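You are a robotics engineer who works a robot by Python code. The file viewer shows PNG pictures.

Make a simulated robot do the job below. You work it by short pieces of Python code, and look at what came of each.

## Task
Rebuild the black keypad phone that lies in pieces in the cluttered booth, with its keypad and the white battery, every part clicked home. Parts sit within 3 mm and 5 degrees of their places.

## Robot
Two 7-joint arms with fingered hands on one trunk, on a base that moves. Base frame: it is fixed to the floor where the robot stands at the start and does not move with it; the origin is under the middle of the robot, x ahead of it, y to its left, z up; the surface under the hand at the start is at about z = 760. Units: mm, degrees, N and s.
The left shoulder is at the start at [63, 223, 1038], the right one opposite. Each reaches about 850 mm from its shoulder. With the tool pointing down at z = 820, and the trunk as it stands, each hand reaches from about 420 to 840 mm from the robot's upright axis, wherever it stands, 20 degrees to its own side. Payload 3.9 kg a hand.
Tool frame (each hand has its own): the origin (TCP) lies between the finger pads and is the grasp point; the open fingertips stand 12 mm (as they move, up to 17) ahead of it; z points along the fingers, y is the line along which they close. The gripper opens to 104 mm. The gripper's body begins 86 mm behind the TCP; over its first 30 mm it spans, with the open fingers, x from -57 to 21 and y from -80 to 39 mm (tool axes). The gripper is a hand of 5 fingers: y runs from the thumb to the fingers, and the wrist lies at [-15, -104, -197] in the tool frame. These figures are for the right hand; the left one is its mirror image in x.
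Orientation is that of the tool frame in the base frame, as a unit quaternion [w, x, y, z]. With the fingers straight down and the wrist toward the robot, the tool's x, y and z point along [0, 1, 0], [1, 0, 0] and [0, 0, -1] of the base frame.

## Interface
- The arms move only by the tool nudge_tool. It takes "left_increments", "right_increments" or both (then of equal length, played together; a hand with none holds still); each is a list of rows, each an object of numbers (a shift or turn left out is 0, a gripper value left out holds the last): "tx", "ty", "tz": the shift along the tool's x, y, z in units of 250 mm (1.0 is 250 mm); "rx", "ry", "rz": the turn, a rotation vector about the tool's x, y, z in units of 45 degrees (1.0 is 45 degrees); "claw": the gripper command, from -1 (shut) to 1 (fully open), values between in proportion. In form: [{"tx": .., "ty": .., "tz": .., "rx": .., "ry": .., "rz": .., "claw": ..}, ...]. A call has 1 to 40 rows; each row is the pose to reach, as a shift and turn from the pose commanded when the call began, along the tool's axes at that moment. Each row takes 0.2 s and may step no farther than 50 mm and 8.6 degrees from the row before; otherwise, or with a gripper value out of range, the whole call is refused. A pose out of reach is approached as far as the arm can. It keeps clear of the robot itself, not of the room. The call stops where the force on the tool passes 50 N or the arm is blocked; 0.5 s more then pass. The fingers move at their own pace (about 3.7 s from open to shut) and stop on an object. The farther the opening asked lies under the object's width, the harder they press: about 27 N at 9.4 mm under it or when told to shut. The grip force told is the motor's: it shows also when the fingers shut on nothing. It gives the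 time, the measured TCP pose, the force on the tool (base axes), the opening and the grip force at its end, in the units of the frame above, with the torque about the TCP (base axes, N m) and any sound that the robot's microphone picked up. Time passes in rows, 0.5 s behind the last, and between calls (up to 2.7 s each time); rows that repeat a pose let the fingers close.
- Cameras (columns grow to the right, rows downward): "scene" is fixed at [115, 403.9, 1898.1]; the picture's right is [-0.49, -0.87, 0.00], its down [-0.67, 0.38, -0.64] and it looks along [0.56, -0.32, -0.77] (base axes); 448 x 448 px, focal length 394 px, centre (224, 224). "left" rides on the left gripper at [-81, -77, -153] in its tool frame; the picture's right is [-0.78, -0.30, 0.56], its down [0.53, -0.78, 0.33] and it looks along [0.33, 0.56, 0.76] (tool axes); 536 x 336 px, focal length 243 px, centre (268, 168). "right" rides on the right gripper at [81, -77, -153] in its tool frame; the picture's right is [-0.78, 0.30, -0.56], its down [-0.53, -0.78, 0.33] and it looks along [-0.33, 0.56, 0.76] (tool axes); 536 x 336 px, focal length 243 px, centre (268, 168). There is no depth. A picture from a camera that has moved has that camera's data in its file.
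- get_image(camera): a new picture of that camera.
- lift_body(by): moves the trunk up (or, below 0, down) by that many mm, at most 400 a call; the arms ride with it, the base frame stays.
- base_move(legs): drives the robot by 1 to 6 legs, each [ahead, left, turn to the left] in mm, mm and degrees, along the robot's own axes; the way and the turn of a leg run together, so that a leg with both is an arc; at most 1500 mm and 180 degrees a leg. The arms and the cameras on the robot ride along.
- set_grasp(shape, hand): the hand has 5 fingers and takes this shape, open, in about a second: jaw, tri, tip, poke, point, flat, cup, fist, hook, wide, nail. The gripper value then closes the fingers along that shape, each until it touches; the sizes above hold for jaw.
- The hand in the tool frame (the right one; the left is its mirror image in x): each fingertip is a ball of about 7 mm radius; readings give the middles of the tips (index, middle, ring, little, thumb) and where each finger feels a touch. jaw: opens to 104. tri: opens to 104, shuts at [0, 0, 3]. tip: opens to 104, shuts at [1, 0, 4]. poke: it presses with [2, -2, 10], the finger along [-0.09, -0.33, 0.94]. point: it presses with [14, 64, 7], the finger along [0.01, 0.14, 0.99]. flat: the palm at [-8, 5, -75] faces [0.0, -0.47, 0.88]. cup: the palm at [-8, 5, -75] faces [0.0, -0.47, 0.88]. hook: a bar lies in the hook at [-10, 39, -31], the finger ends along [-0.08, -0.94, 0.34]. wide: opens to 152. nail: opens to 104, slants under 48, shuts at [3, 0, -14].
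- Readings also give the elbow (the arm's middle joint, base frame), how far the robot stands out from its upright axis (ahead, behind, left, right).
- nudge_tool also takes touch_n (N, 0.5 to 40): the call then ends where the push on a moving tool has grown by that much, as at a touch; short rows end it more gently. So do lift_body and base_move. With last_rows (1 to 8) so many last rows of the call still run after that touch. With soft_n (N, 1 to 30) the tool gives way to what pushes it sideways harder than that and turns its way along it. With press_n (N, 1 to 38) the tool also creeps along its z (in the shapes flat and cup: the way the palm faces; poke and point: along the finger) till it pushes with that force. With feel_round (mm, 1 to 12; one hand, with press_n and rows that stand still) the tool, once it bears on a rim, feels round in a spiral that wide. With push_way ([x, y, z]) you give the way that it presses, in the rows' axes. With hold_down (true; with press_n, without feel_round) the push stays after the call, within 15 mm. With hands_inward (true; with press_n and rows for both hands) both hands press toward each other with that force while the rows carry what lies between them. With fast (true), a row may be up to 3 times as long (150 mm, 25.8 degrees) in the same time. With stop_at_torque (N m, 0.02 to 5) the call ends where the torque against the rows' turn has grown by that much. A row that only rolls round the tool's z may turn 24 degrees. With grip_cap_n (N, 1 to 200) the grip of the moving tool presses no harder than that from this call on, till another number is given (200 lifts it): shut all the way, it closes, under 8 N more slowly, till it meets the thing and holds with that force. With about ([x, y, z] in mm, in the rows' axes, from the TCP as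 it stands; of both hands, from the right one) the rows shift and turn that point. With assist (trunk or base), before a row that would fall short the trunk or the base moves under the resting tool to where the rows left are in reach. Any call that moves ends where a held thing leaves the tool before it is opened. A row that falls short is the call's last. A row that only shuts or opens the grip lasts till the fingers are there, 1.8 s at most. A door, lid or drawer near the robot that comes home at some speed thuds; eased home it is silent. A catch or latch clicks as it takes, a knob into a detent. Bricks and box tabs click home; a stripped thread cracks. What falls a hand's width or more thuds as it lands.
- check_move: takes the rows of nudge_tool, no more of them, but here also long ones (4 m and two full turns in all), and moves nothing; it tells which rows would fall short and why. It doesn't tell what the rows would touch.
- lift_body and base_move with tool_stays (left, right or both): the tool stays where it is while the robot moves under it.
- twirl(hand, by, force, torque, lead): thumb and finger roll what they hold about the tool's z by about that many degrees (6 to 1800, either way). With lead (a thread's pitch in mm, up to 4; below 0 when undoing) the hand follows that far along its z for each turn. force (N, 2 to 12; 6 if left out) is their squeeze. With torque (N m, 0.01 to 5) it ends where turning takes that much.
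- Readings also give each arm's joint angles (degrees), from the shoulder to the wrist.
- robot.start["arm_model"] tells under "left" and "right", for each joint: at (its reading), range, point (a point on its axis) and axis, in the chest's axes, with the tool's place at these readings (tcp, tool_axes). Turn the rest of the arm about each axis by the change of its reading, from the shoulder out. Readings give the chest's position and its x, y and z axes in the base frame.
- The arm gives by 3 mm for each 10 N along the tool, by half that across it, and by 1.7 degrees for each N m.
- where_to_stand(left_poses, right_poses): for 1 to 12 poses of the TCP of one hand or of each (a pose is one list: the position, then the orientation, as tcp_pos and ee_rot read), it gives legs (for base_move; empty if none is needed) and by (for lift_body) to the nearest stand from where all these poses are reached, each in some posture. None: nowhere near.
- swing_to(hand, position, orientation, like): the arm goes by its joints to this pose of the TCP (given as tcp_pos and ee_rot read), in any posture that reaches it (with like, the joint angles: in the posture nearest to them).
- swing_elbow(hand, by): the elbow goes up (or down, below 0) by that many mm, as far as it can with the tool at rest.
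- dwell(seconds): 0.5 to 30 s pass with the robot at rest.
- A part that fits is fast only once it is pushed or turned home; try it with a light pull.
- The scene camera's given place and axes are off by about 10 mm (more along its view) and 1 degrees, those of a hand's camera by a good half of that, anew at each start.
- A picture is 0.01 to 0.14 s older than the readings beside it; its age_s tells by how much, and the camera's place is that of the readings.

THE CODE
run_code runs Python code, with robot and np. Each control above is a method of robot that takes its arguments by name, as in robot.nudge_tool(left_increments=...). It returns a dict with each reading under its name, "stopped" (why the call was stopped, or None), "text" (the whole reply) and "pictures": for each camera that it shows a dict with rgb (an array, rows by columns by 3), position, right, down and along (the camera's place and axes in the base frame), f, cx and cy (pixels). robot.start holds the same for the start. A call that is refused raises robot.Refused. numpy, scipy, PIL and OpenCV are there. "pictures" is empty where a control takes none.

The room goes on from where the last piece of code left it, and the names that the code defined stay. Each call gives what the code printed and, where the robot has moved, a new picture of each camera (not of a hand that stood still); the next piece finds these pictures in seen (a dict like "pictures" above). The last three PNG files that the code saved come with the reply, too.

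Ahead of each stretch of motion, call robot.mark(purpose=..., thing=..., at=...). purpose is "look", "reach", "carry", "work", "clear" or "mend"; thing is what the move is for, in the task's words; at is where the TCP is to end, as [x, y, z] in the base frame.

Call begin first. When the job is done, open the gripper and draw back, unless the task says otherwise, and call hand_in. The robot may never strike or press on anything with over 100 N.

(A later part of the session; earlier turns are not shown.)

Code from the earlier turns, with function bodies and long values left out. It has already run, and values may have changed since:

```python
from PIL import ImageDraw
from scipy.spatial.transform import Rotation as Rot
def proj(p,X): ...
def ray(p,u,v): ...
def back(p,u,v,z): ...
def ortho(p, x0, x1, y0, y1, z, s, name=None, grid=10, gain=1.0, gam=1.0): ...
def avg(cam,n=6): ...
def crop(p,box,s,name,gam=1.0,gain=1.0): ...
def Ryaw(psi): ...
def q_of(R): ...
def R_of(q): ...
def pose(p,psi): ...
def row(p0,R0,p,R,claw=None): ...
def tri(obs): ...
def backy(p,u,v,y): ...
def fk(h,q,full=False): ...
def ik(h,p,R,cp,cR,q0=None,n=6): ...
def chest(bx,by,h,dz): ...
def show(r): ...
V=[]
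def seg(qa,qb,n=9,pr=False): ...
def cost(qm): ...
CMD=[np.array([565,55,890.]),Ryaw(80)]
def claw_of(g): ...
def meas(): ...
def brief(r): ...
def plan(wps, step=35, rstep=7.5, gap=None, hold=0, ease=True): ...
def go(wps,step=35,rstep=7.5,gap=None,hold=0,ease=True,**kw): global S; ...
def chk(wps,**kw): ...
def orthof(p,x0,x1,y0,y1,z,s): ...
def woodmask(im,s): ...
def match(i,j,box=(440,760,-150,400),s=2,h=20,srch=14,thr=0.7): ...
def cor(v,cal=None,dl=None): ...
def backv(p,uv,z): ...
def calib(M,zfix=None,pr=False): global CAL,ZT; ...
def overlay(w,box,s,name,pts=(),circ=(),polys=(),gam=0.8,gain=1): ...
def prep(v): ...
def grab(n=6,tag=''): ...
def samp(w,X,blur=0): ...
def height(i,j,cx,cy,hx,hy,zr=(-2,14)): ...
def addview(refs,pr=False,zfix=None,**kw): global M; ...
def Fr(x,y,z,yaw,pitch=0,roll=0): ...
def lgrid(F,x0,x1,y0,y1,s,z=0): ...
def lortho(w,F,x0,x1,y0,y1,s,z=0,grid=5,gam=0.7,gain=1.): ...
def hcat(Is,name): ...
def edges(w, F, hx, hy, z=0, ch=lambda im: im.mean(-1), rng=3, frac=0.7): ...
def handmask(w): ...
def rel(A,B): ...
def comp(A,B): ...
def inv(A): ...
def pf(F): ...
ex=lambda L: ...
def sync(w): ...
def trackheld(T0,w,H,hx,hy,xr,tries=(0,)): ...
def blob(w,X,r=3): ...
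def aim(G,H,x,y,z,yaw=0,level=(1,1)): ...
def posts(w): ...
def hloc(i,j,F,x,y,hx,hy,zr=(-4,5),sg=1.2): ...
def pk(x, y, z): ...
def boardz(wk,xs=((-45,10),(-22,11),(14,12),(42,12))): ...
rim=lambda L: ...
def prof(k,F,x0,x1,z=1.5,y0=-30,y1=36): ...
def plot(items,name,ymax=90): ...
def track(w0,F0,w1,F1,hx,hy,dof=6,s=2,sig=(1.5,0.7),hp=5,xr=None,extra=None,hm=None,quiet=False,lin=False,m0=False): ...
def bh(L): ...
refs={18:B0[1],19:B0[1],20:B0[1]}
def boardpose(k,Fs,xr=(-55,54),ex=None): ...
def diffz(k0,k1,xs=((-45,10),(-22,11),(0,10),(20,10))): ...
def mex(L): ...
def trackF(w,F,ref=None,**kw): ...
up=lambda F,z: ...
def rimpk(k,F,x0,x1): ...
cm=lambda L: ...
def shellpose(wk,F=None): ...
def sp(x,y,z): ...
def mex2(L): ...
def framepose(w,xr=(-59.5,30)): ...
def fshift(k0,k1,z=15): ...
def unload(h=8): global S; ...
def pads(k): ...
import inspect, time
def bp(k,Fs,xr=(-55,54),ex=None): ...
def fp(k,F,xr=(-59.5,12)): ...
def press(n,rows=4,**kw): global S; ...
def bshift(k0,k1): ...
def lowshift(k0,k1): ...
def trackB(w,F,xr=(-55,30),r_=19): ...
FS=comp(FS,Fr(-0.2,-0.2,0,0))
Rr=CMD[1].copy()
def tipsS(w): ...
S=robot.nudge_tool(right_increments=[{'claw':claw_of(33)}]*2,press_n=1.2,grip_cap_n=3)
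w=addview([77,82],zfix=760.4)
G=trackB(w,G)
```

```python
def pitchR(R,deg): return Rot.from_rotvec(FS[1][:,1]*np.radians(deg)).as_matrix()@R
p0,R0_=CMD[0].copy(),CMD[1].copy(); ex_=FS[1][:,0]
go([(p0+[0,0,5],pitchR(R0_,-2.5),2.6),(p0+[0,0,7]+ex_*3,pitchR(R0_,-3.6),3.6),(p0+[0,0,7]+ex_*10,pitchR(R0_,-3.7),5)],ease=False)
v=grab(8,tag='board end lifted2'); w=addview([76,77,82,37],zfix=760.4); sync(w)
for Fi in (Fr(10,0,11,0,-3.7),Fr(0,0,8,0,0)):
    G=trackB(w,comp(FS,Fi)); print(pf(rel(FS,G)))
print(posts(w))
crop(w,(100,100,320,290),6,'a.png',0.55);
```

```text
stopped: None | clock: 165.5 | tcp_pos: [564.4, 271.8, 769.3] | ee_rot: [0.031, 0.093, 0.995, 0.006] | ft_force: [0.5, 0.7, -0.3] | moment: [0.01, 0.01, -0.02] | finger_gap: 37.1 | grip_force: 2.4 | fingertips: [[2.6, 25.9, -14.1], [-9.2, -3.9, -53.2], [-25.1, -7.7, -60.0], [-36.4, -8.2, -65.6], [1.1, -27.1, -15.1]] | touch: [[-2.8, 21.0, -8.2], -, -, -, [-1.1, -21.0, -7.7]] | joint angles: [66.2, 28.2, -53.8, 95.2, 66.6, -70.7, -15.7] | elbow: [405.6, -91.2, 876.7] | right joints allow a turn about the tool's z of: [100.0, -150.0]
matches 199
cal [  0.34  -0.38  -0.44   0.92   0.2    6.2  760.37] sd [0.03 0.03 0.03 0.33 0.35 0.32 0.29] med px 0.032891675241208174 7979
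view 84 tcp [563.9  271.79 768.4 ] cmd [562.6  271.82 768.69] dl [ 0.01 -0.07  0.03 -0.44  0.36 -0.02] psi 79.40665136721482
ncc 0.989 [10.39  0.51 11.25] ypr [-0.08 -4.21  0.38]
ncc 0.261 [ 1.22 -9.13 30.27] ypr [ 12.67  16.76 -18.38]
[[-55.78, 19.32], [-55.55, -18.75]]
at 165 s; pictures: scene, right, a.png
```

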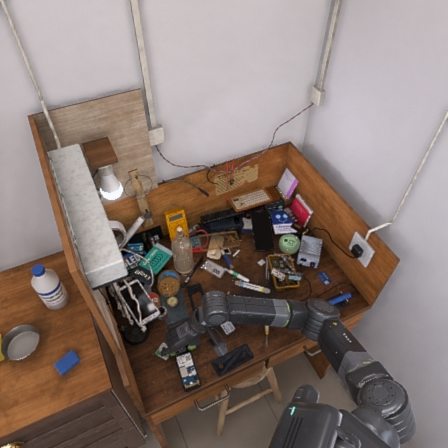

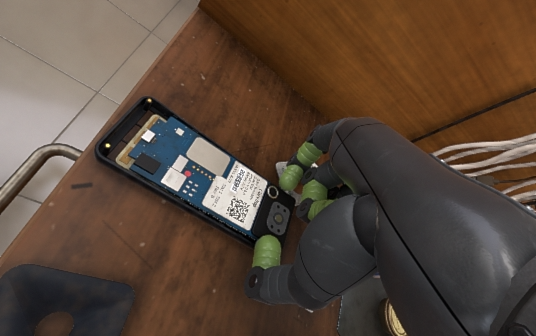

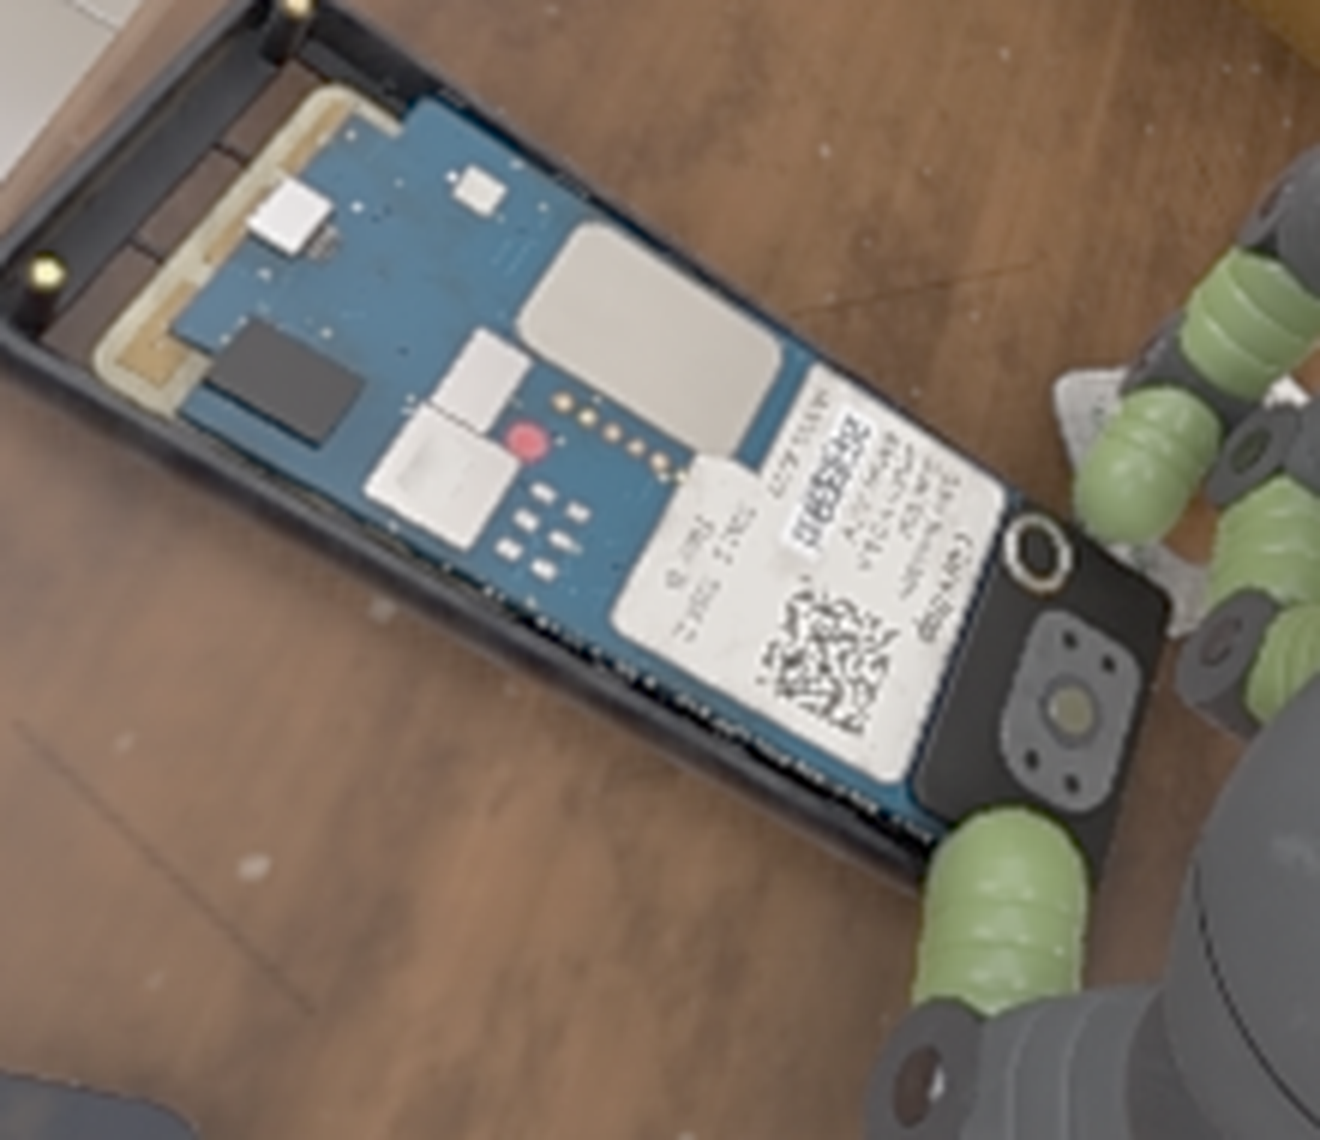

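```python
G=trackB(w,comp(FS,Fr(10,0,11,0,-3.7)))
FS=comp(FS,Fr(0.3,0.35,0,0))
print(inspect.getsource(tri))
def gridcrop(k,box,s,name,gam=0.7):
    I=crop(cor(V[k]),box,s,name,gam); D=ImageDraw.Draw(I)
    for u in range(box[0],box[2],10):
        D.text(((u-box[0])*s,0),str(u),fill=(255,255,0))
        for v_ in range(box[1],box[3],10): c_=((u-box[0])*s,(v_-box[1])*s); D.ellipse([c_[0]-1,c_[1]-1,c_[0]+1,c_[1]+1],fill=(0,255,255))
    for v_ in range(box[1],box[3],10): D.text((0,(v_-box[1])*s),str(v_),fill=(255,255,0))
    I.save(name); return I
gridcrop(66,(160,0,400,150),5,'a.png'); hcat([gridcrop(1,(180,90,300,200),5,'b.png'),gridcrop(0,(0,0,150,110),5,'b.png')],'b.png')
hcat([lortho(w,FS,-66,0,-32,32,10,z=1.1,gam=0.55),lortho(w,FS,-66,0,-32,32,10,z=3.8,gam=0.55)],'c.png')
```

```text
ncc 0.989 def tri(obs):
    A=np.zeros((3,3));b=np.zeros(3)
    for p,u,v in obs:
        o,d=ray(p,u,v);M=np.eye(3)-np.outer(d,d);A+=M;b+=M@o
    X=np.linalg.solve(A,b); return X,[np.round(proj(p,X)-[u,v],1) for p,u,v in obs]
at 165 s; pictures: a.png, b.png, c.png
```

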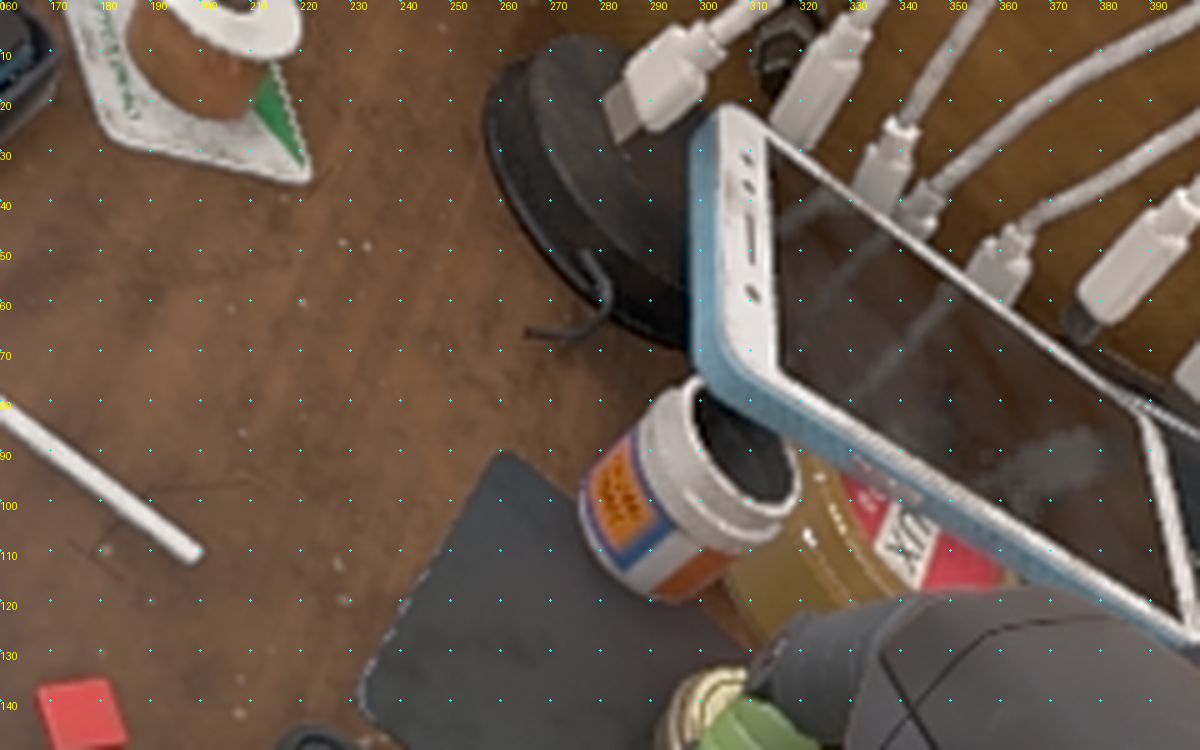

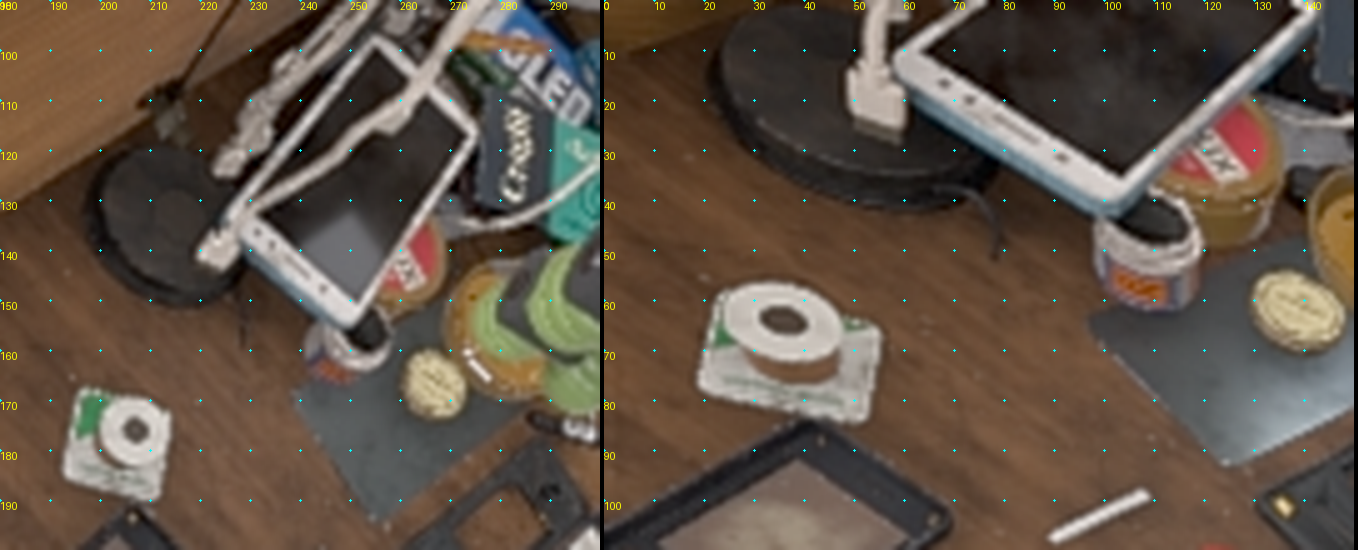

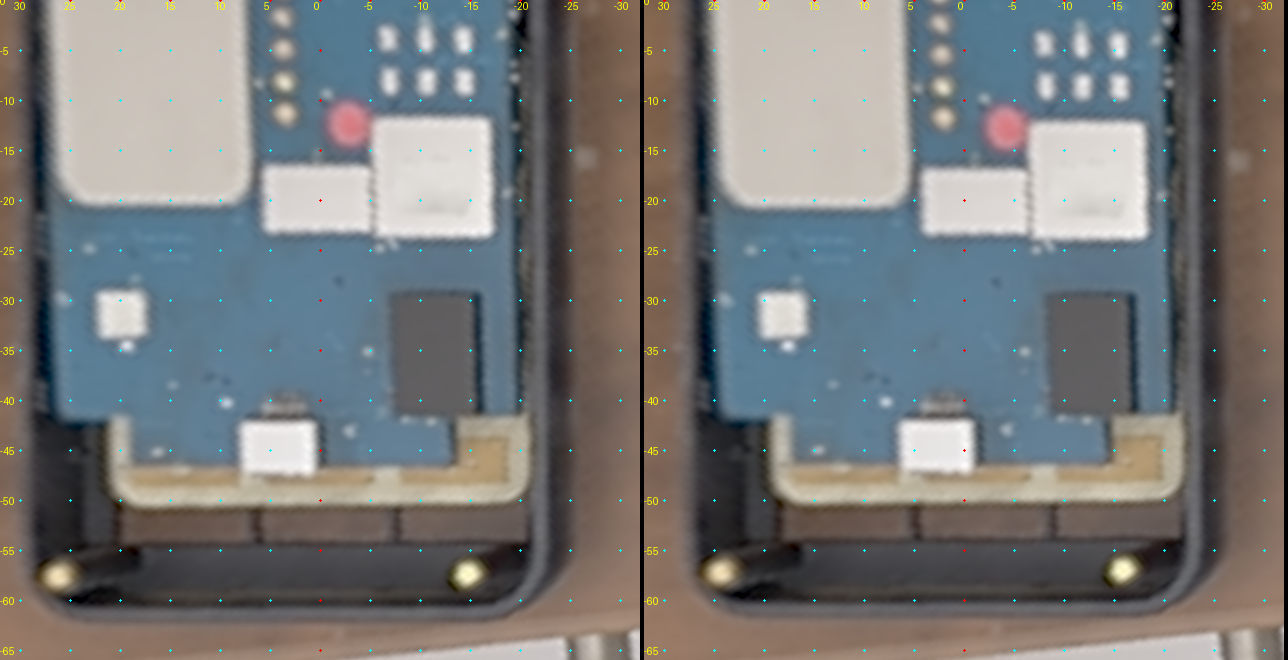

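```python
a0,a1,a66=cor(V[0]),cor(V[1]),cor(V[66])
print('phone cam dot',tri([(a0,91.5,31.5),(a1,244.8,147.8),(a66,310.5,58.5)]))
print('screen corner',tri([(a0,103.5,36),(a1,251.5,149.5),(a66,315.5,74)]))
print('usb plug',tri([(a0,54,27),(a1,223,142),(a66,282.5,23)]))
print('spool top',tri([(a0,35.7,64),(a1,207.2,176)]))
print('jar',tri([(a0,109,43),(a1,253,155),(a66,308.5,88)]))
for nm,X in (('spool',[597,317,780]),): print(nm,FS[1].T@(np.array(X)-FS[0]))
```

```text
phone cam dot (array([695.57, 299.43, 801.99]), [array([0.1, 0. ]), array([-0.1,  0. ]), array([ 0.1, -0.1])])
screen corner (array([704.63, 285.16, 801.12]), [array([-0.4, -0.7]), array([-0.3,  0.6]), array([1. , 0.7])])
usb plug (array([668.09, 341.27, 790.9 ]), [array([ 1., -1.]), array([-1.4,  1.4]), array([ 1.8, -0.2])])
spool top (array([593.7 , 315.39, 780.63]), [array([ 0. , -0.1]), array([-0.,  0.])])
jar (array([704.03, 273.77, 793.17]), [array([-0.2,  0.1]), array([-0.2,  0.2]), array([1.1, 0.2])])
spool [76.55 50.72 19.58]
at 165 s; pictures: none, as the robot has not moved
```

```python
robot.mark(purpose='mend',thing='keypad',at=sp(92,0,774).tolist())
p0=CMD[0].copy(); print(FS[1].T@(p0-FS[0]))
go([(sp(62,0.2,773),pitchR(R0_,-6.5),7),(sp(92,0.2,774),pitchR(R0_,-7.2),11)])
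v=grab(10,tag='board slid 50'); w=addview([68,76,84,66],zfix=760.4); sync(w)
G=trackB(w,comp(FS,Fr(51,0,14,0,-7.4))); print(pf(rel(FS,G)))
print(posts(w))
crop(w,(50,50,330,290),5,'a.png',0.55)
hcat([lortho(w,FS,-66,20,-32,32,10,z=1.1,gam=0.55),lortho(w,FS,-66,20,-32,32,10,z=3.8,gam=0.55)],'c.png')
```

```text
[52.33  0.2   7.98]
stopped: None | clock: 167.1 | tcp_pos: [602.5, 263.9, 774.0] | ee_rot: [0.061, 0.092, 0.994, 0.0] | ft_force: [-0.3, 0.4, 0.5] | moment: [0.0, 0.0, 0.04] | finger_gap: 37.1 | grip_force: 3.0 | fingertips: [[2.6, 25.9, -14.1], [-9.2, -3.9, -53.2], [-25.1, -7.7, -60.0], [-36.4, -8.2, -65.6], [1.1, -27.1, -15.1]] | touch: [[-2.6, 20.8, -8.0], -, -, -, [-2.3, -20.4, -6.0]] | joint angles: [68.6, 27.5, -53.4, 89.4, 66.7, -69.9, -21.4] | elbow: [413.7, -84.0, 890.7] | right joints allow a turn about the tool's z of: [110.0, -140.0]
matches 163
cal [  0.34  -0.38  -0.44   0.9    0.2    6.2  760.37] sd [0.03 0.03 0.03 0.33 0.35 0.32 0.28] med px 0.03275546066094166 8142
view 85 tcp [601.97 263.92 774.61] cmd [602.89 264.5  774.  ] dl [ 0.03 -0.05  0.02 -0.2   0.12  0.24] psi 79.51754860482299
ncc 0.989 [48.87 -0.58 14.84] ypr [-0.02 -7.69  0.11]
[[-56.88, 21.91], [-54.49, -18.03]]
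at 167 s; pictures: scene, right, a.png, c.png
```

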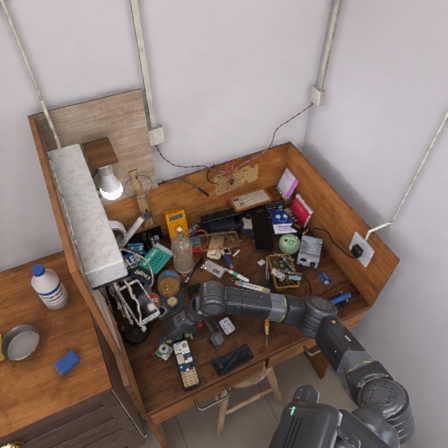

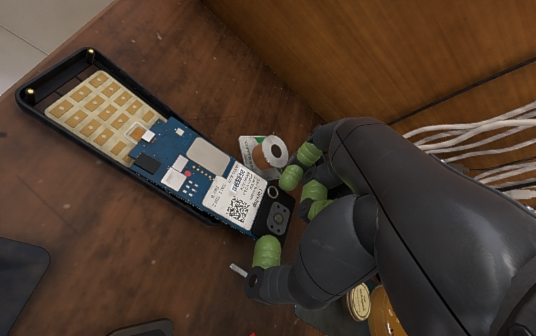

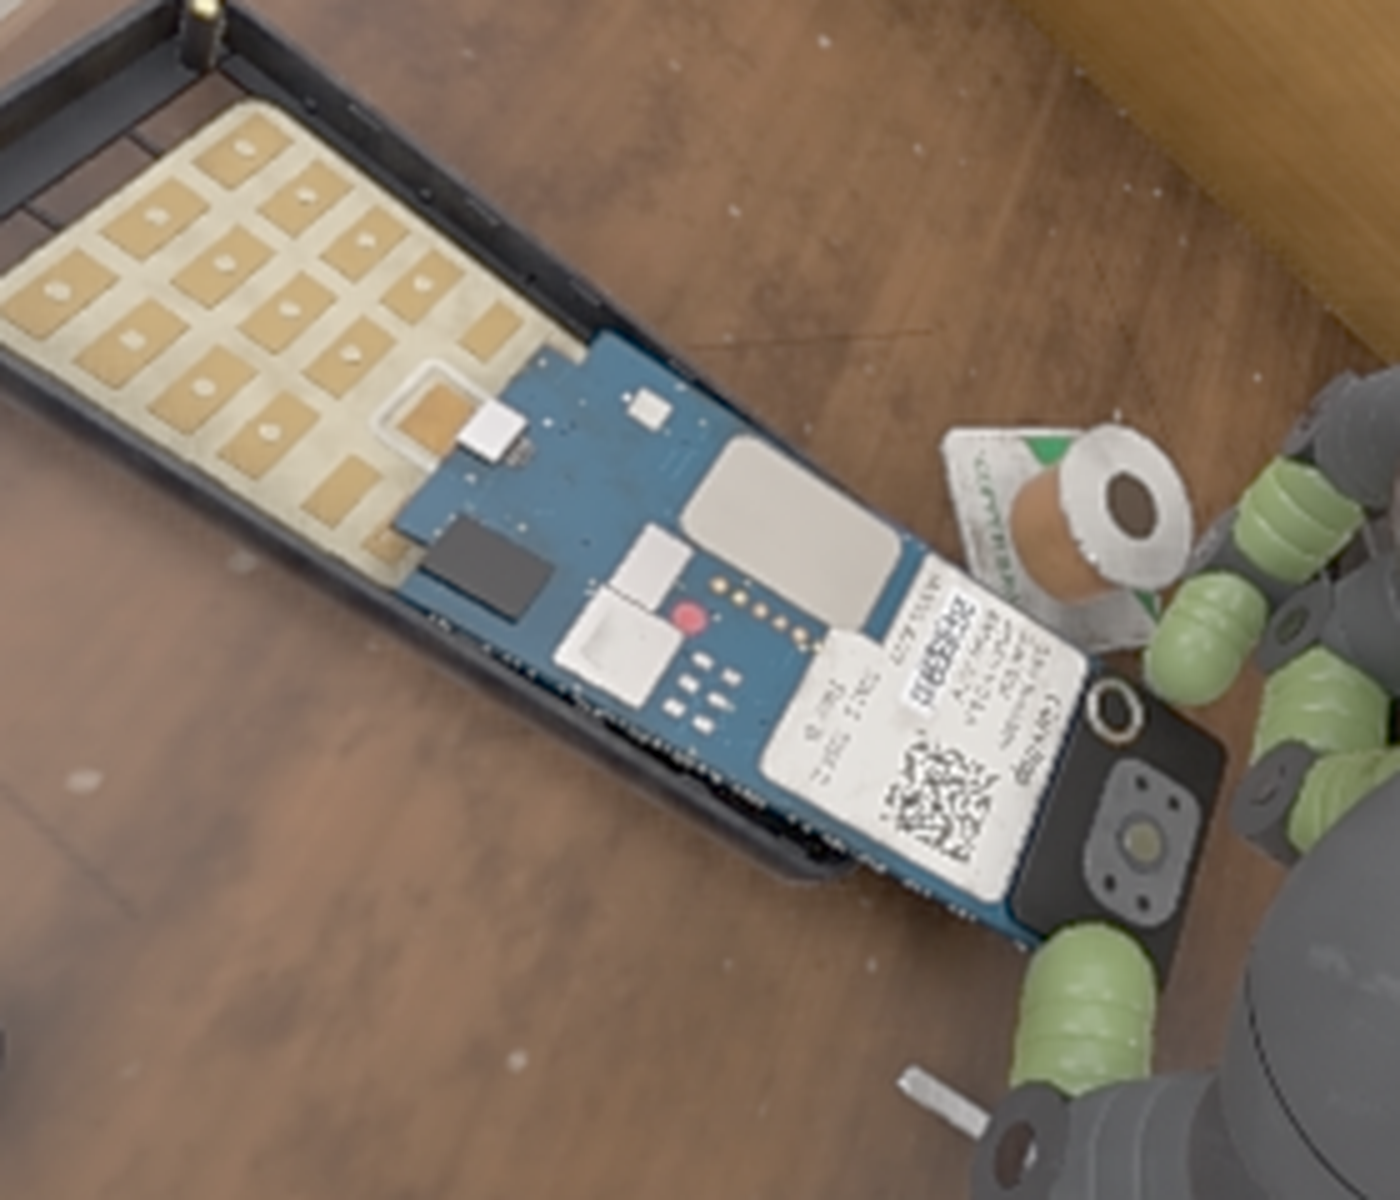

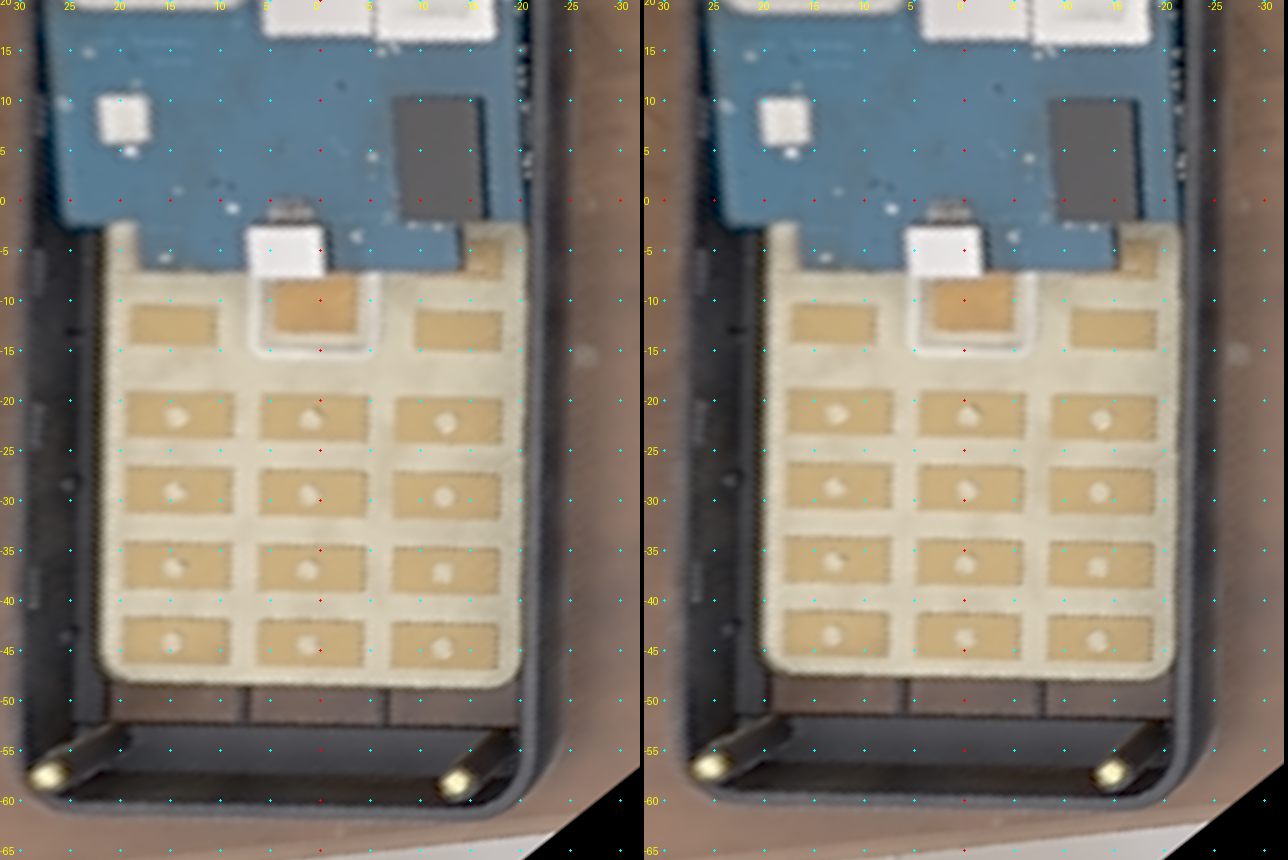

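```python
FS=comp(FS,Fr(2.1,0.45,0,0))
go([(sp(99,0,773),pitchR(R0_,-7.8),6)])
v=grab(10,tag='board behind keypad'); w=addview([68,84,85,66],zfix=760.4); sync(w)
G=trackB(w,comp(FS,Fr(58,0,13,0,-8.4))); print(pf(rel(FS,G)))
crop(w,(0,20,280,260),5,'a.png',0.55)
hcat([lortho(w,FS,-66,20,-32,32,10,z=1.1,gam=0.55),lortho(w,FS,-66,20,-32,32,10,z=3.8,gam=0.55)],'c.png')
```

```text
stopped: None | clock: 167.9 | tcp_pos: [612.0, 261.7, 773.2] | ee_rot: [0.07, 0.092, 0.993, 0.0] | ft_force: [0.0, 0.0, 0.2] | moment: [-0.02, 0.0, 0.01] | finger_gap: 37.1 | grip_force: 3.3 | fingertips: [[2.6, 25.9, -14.1], [-9.2, -3.9, -53.2], [-25.1, -7.7, -60.0], [-36.4, -8.2, -65.6], [1.1, -27.1, -15.1]] | touch: [[-0.9, 20.7, -6.9], -, -, -, [-1.8, -20.0, -6.8]] | joint angles: [68.9, 27.1, -53.4, 87.6, 66.5, -69.1, -23.2] | elbow: [411.5, -85.2, 891.5] | right joints allow a turn about the tool's z of: [110.0, -100.0]
matches 169
cal [  0.34  -0.39  -0.44   0.87   0.2    6.18 760.38] sd [0.03 0.03 0.03 0.33 0.35 0.32 0.28] med px 0.03288999666172106 8311
view 86 tcp [612.35 262.55 772.74] cmd [611.88 263.07 773.  ] dl [-0.03  0.    0.01 -0.27 -0.24 -0.5 ] psi 79.53016605972316
ncc 0.992 [56.99 -0.39 13.69] ypr [-0.   -6.6   0.01]
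at 168 s; pictures: scene, right, a.png, c.png
```

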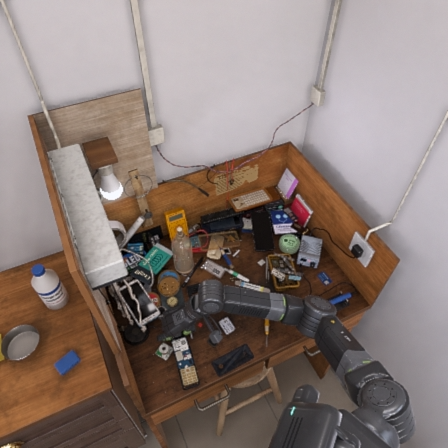

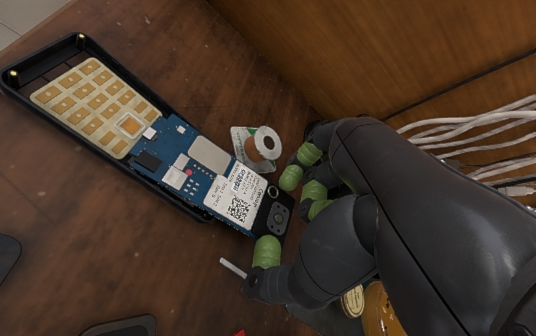

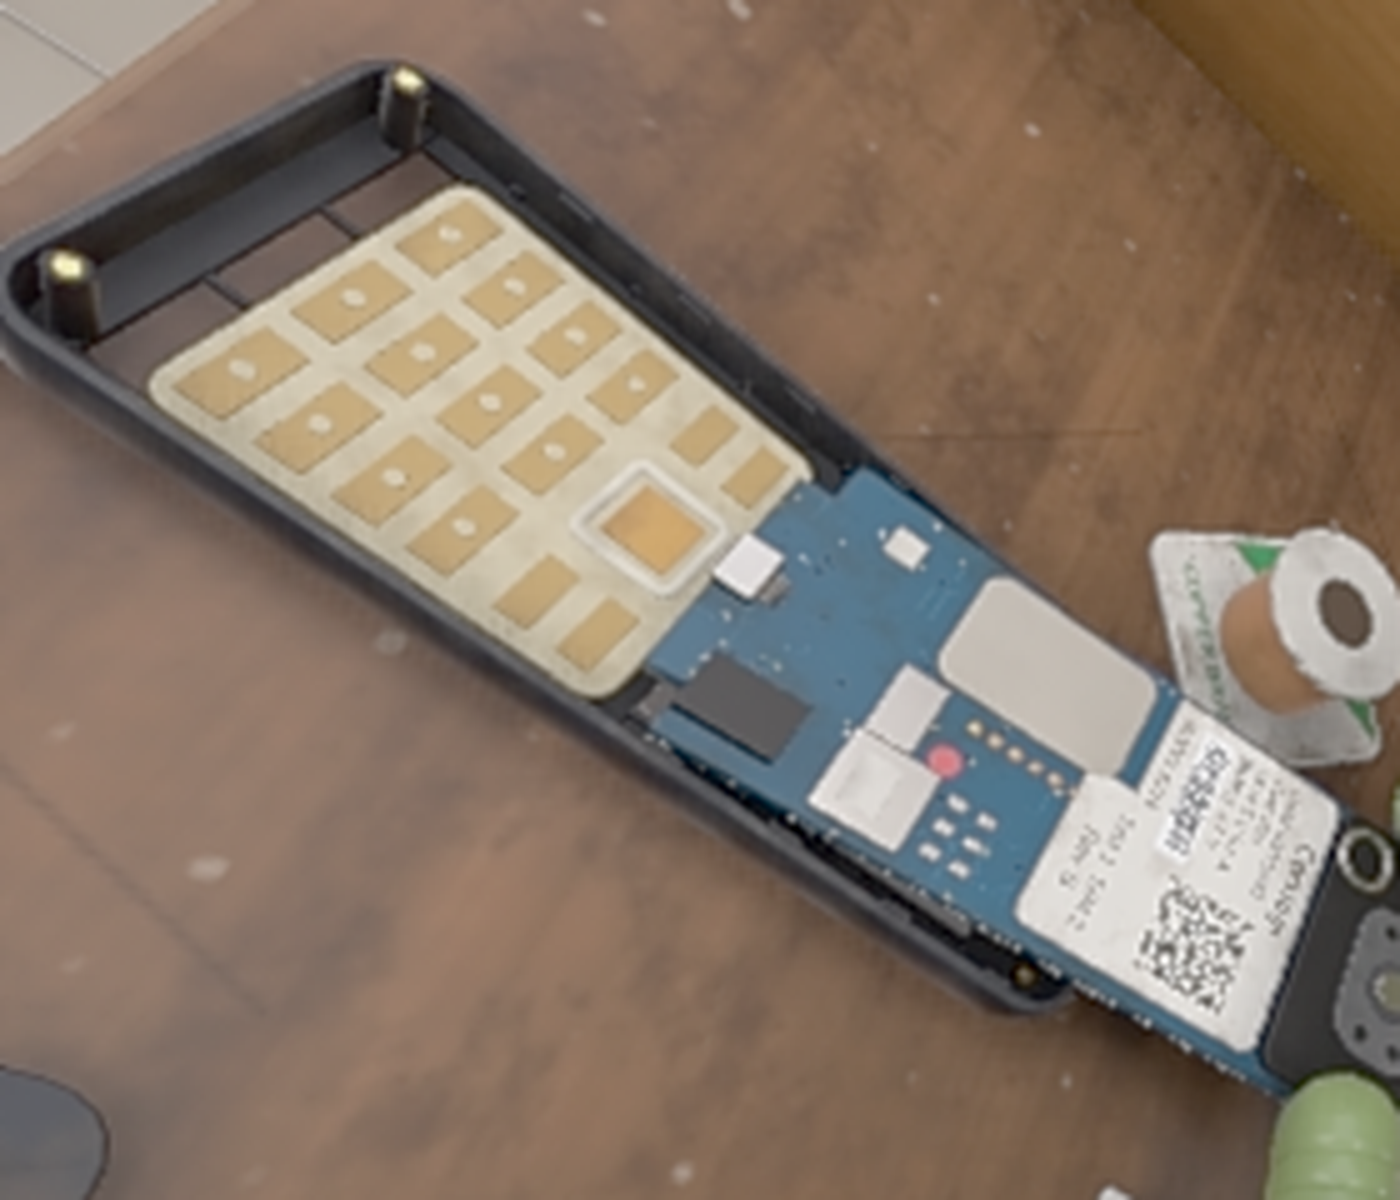

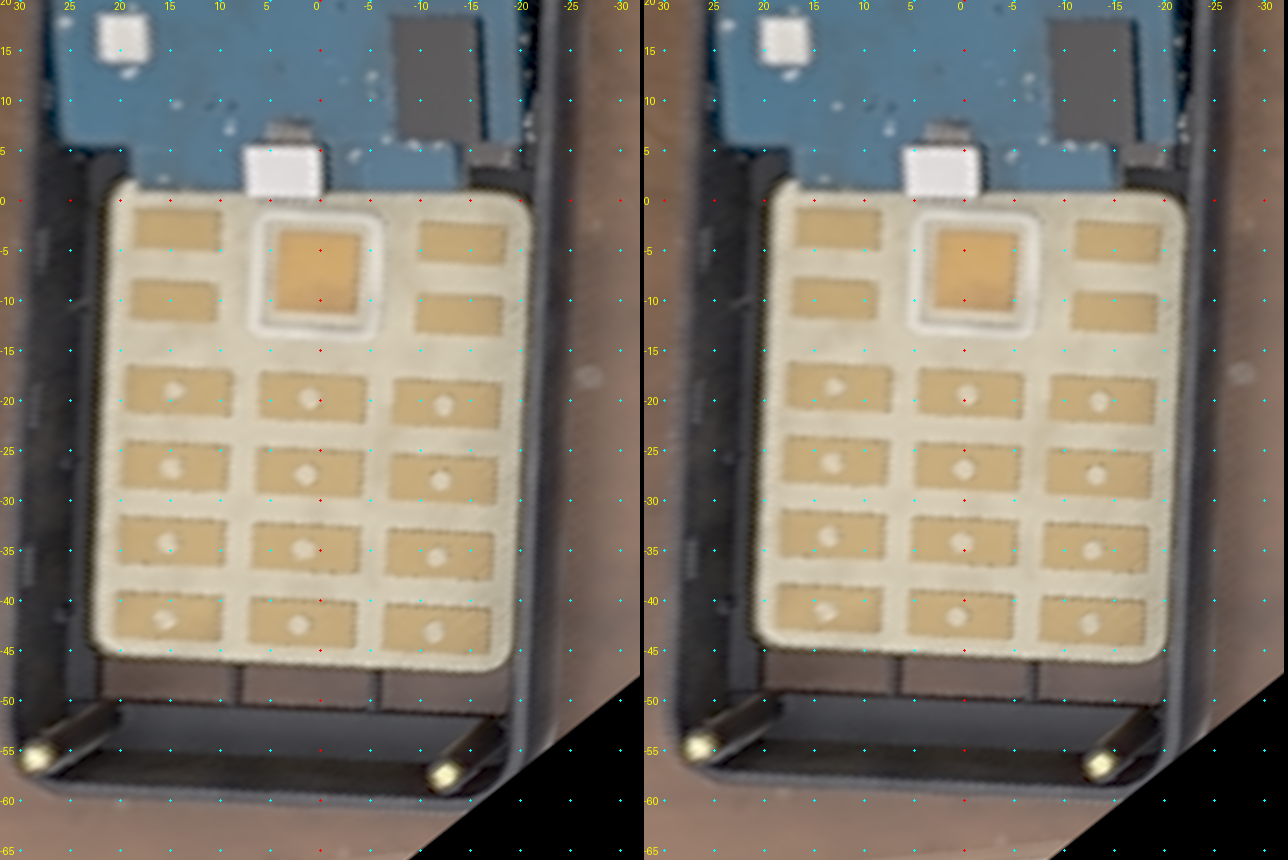

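```python
go([(sp(105.5,0,772),pitchR(R0_,-7.8),7)])
v=grab(10,tag='board behind keypad2'); w=addview([68,85,86,66],zfix=760.4); sync(w)
G=trackB(w,comp(FS,Fr(63,0,12.5,0,-7.4))); print(pf(rel(FS,G)))
crop(w,(0,20,280,260),5,'a.png',0.55)
hcat([lortho(w,FS,-66,20,-32,32,10,z=1.1,gam=0.55),lortho(w,FS,-66,20,-32,32,10,z=3.8,gam=0.55)],'c.png')
```

```text
stopped: None | clock: 168.4 | tcp_pos: [618.0, 262.5, 772.6] | ee_rot: [0.07, 0.092, 0.993, 0.0] | ft_force: [-0.1, 0.0, 0.0] | moment: [0.01, 0.02, 0.03] | finger_gap: 37.1 | grip_force: 3.2 | fingertips: [[2.6, 25.9, -14.1], [-9.2, -3.9, -53.2], [-25.1, -7.7, -60.0], [-36.4, -8.2, -65.6], [1.1, -27.1, -15.1]] | touch: [[-0.8, 20.7, -7.2], -, -, -, [-1.4, -20.9, -7.1]] | joint angles: [69.2, 26.8, -53.3, 86.1, 66.8, -69.0, -24.2] | elbow: [413.3, -79.4, 892.1] | right joints allow a turn about the tool's z of: [130.0, -90.0]
matches 180
cal [  0.34  -0.39  -0.44   0.87   0.19   6.16 760.4 ] sd [0.03 0.03 0.03 0.32 0.35 0.32 0.28] med px 0.032908813404877585 8491
view 87 tcp [617.77 262.17 772.11] cmd [618.27 261.88 772.  ] dl [-0.02  0.04  0.07 -0.35  0.06 -0.47] psi 79.55030244139665
ncc 0.992 [62.31  0.14 13.4 ] ypr [ 0.07 -6.25 -0.19]
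at 168 s; pictures: scene, right, a.png, c.png
```

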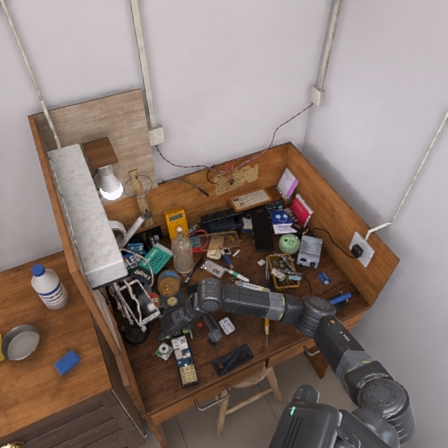

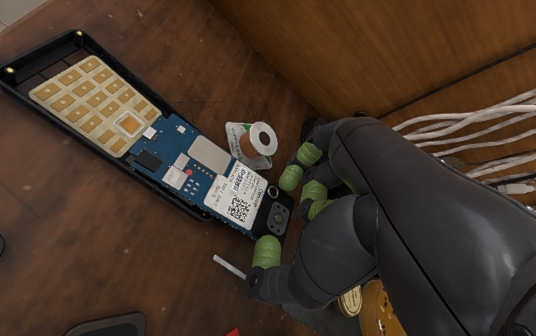

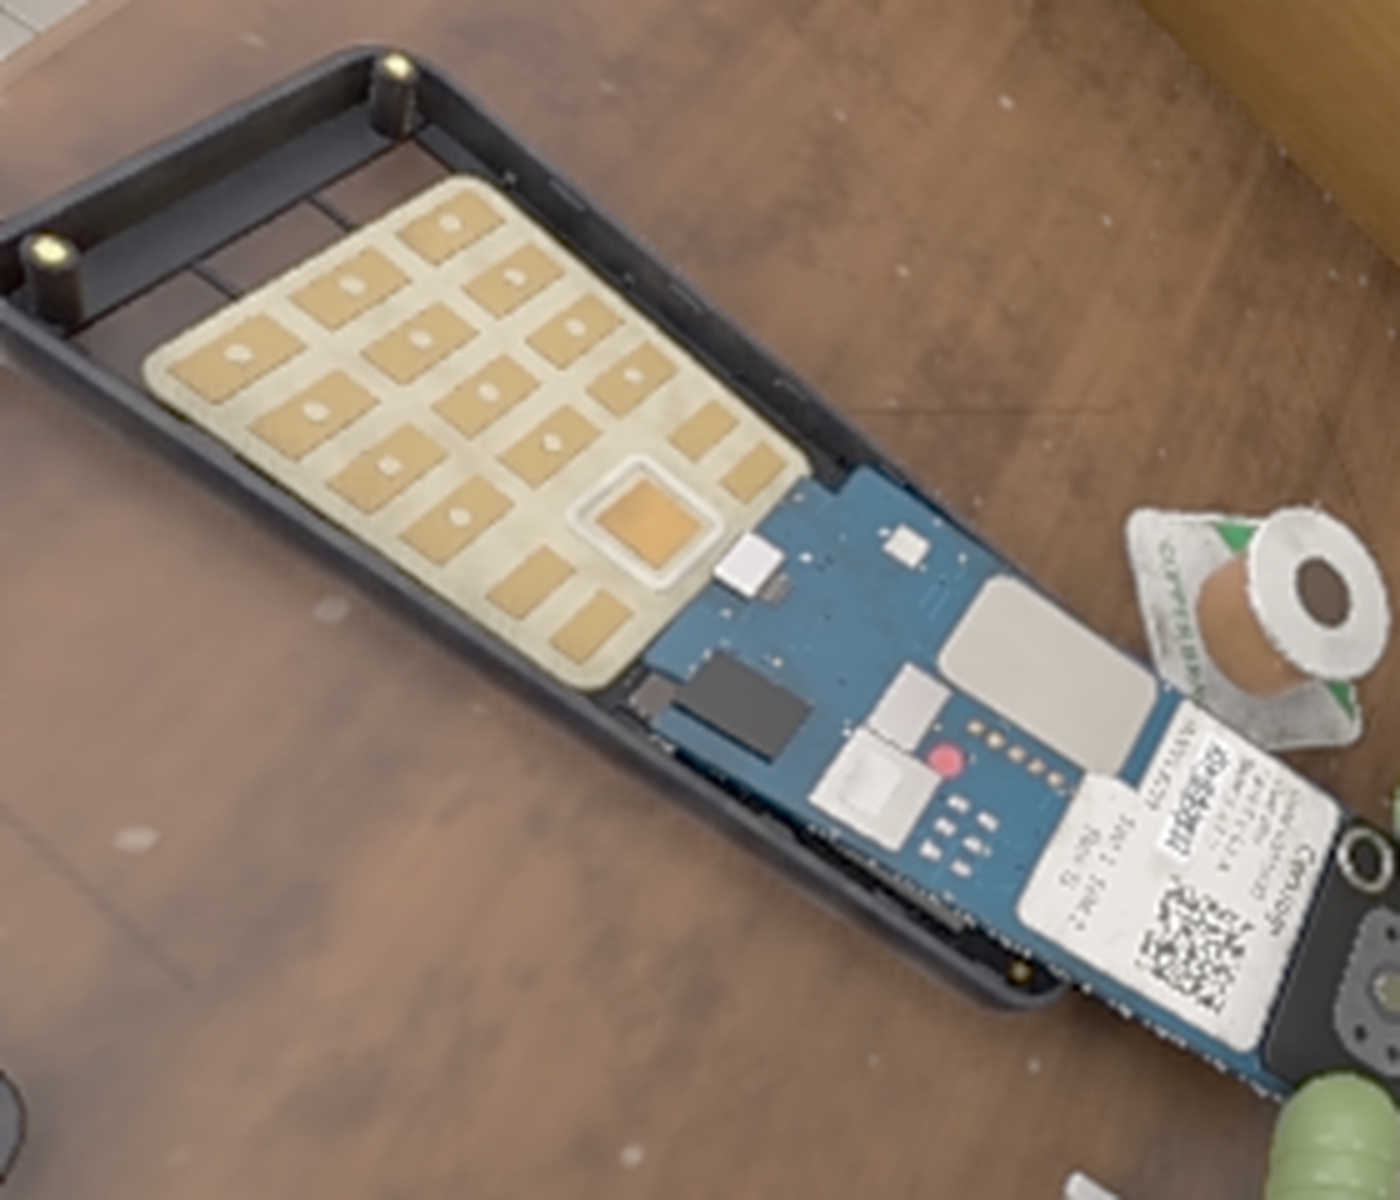

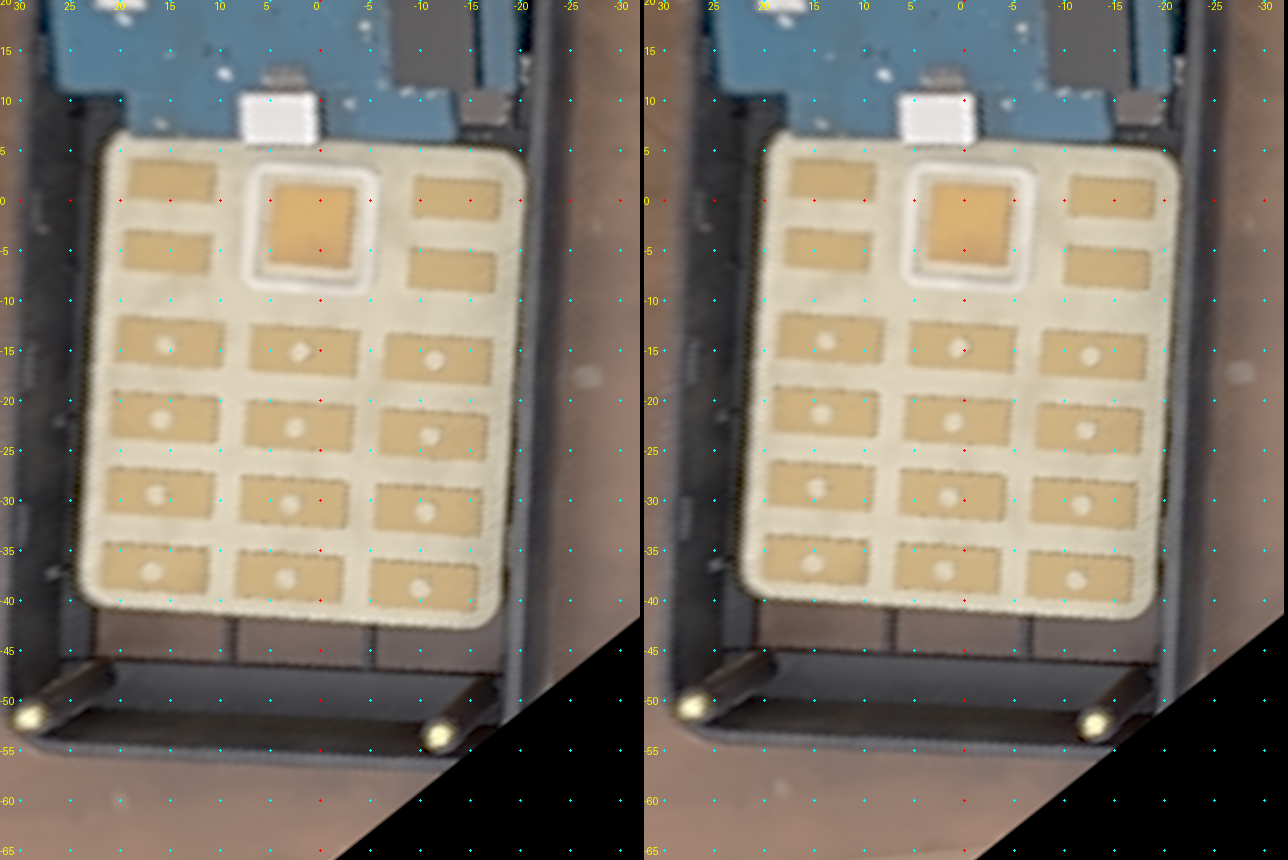

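```python
go([(sp(106.5,0.3,772.5),pitchR(R0_,-3),7),(sp(111.5,0.3,773),pitchR(R0_,-1),7)],ease=False,rstep=5)
v=grab(10,tag='board behind keypad3'); w=addview([68,85,86,87],zfix=760.4); sync(w)
G=trackB(w,comp(FS,Fr(68,0,13,0,-7.4))); print(pf(rel(FS,G)))
crop(w,(0,10,280,250),5,'a.png',0.55)
hcat([lortho(w,FS,-60,26,-32,32,10,z=1.1,gam=0.55),lortho(w,FS,-60,26,-32,32,10,z=3.8,gam=0.55)],'c.png')
```

```text
stopped: stopped in row 2 (right hand): the held thing left the tool; the commanded pose is now the measured one | clock: 169.6 | tcp_pos: [622.4, 262.8, 775.4] | ee_rot: [0.01, 0.092, 0.996, 0.011] | ft_force: [0.6, -0.3, -0.2] | moment: [0.02, -0.03, 0.0] | finger_gap: 32.9 | grip_force: 0.1 | fingertips: [[2.3, 23.5, -14.2], [-9.8, -3.7, -48.3], [-25.2, -8.2, -56.4], [-35.9, -9.0, -63.0], [2.2, -24.1, -15.1]] | joint angles: [70.6, 24.7, -51.4, 78.7, 73.7, -71.5, -27.7] | elbow: [418.6, -68.3, 897.0] | right joints allow a turn about the tool's z of: [180.0, -70.0] | stopped in row 2 (right hand): the held thing left the tool; the commanded pose is now the measured one
matches 233
cal [  0.34  -0.4   -0.45   0.86   0.19   6.18 760.39] sd [0.03 0.03 0.03 0.32 0.35 0.32 0.28] med px 0.033218376547181724 8724
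view 88 tcp [623.52 262.88 774.  ] cmd [622.4 262.8 775.4] dl [-0.03 -0.    0.05  0.9  -0.33 -0.79] psi 79.46197567906522
ncc 0.958 [69.39  2.25 11.12] ypr [0.29 8.03 0.18]
at 170 s; pictures: scene, right, a.png, c.png
```

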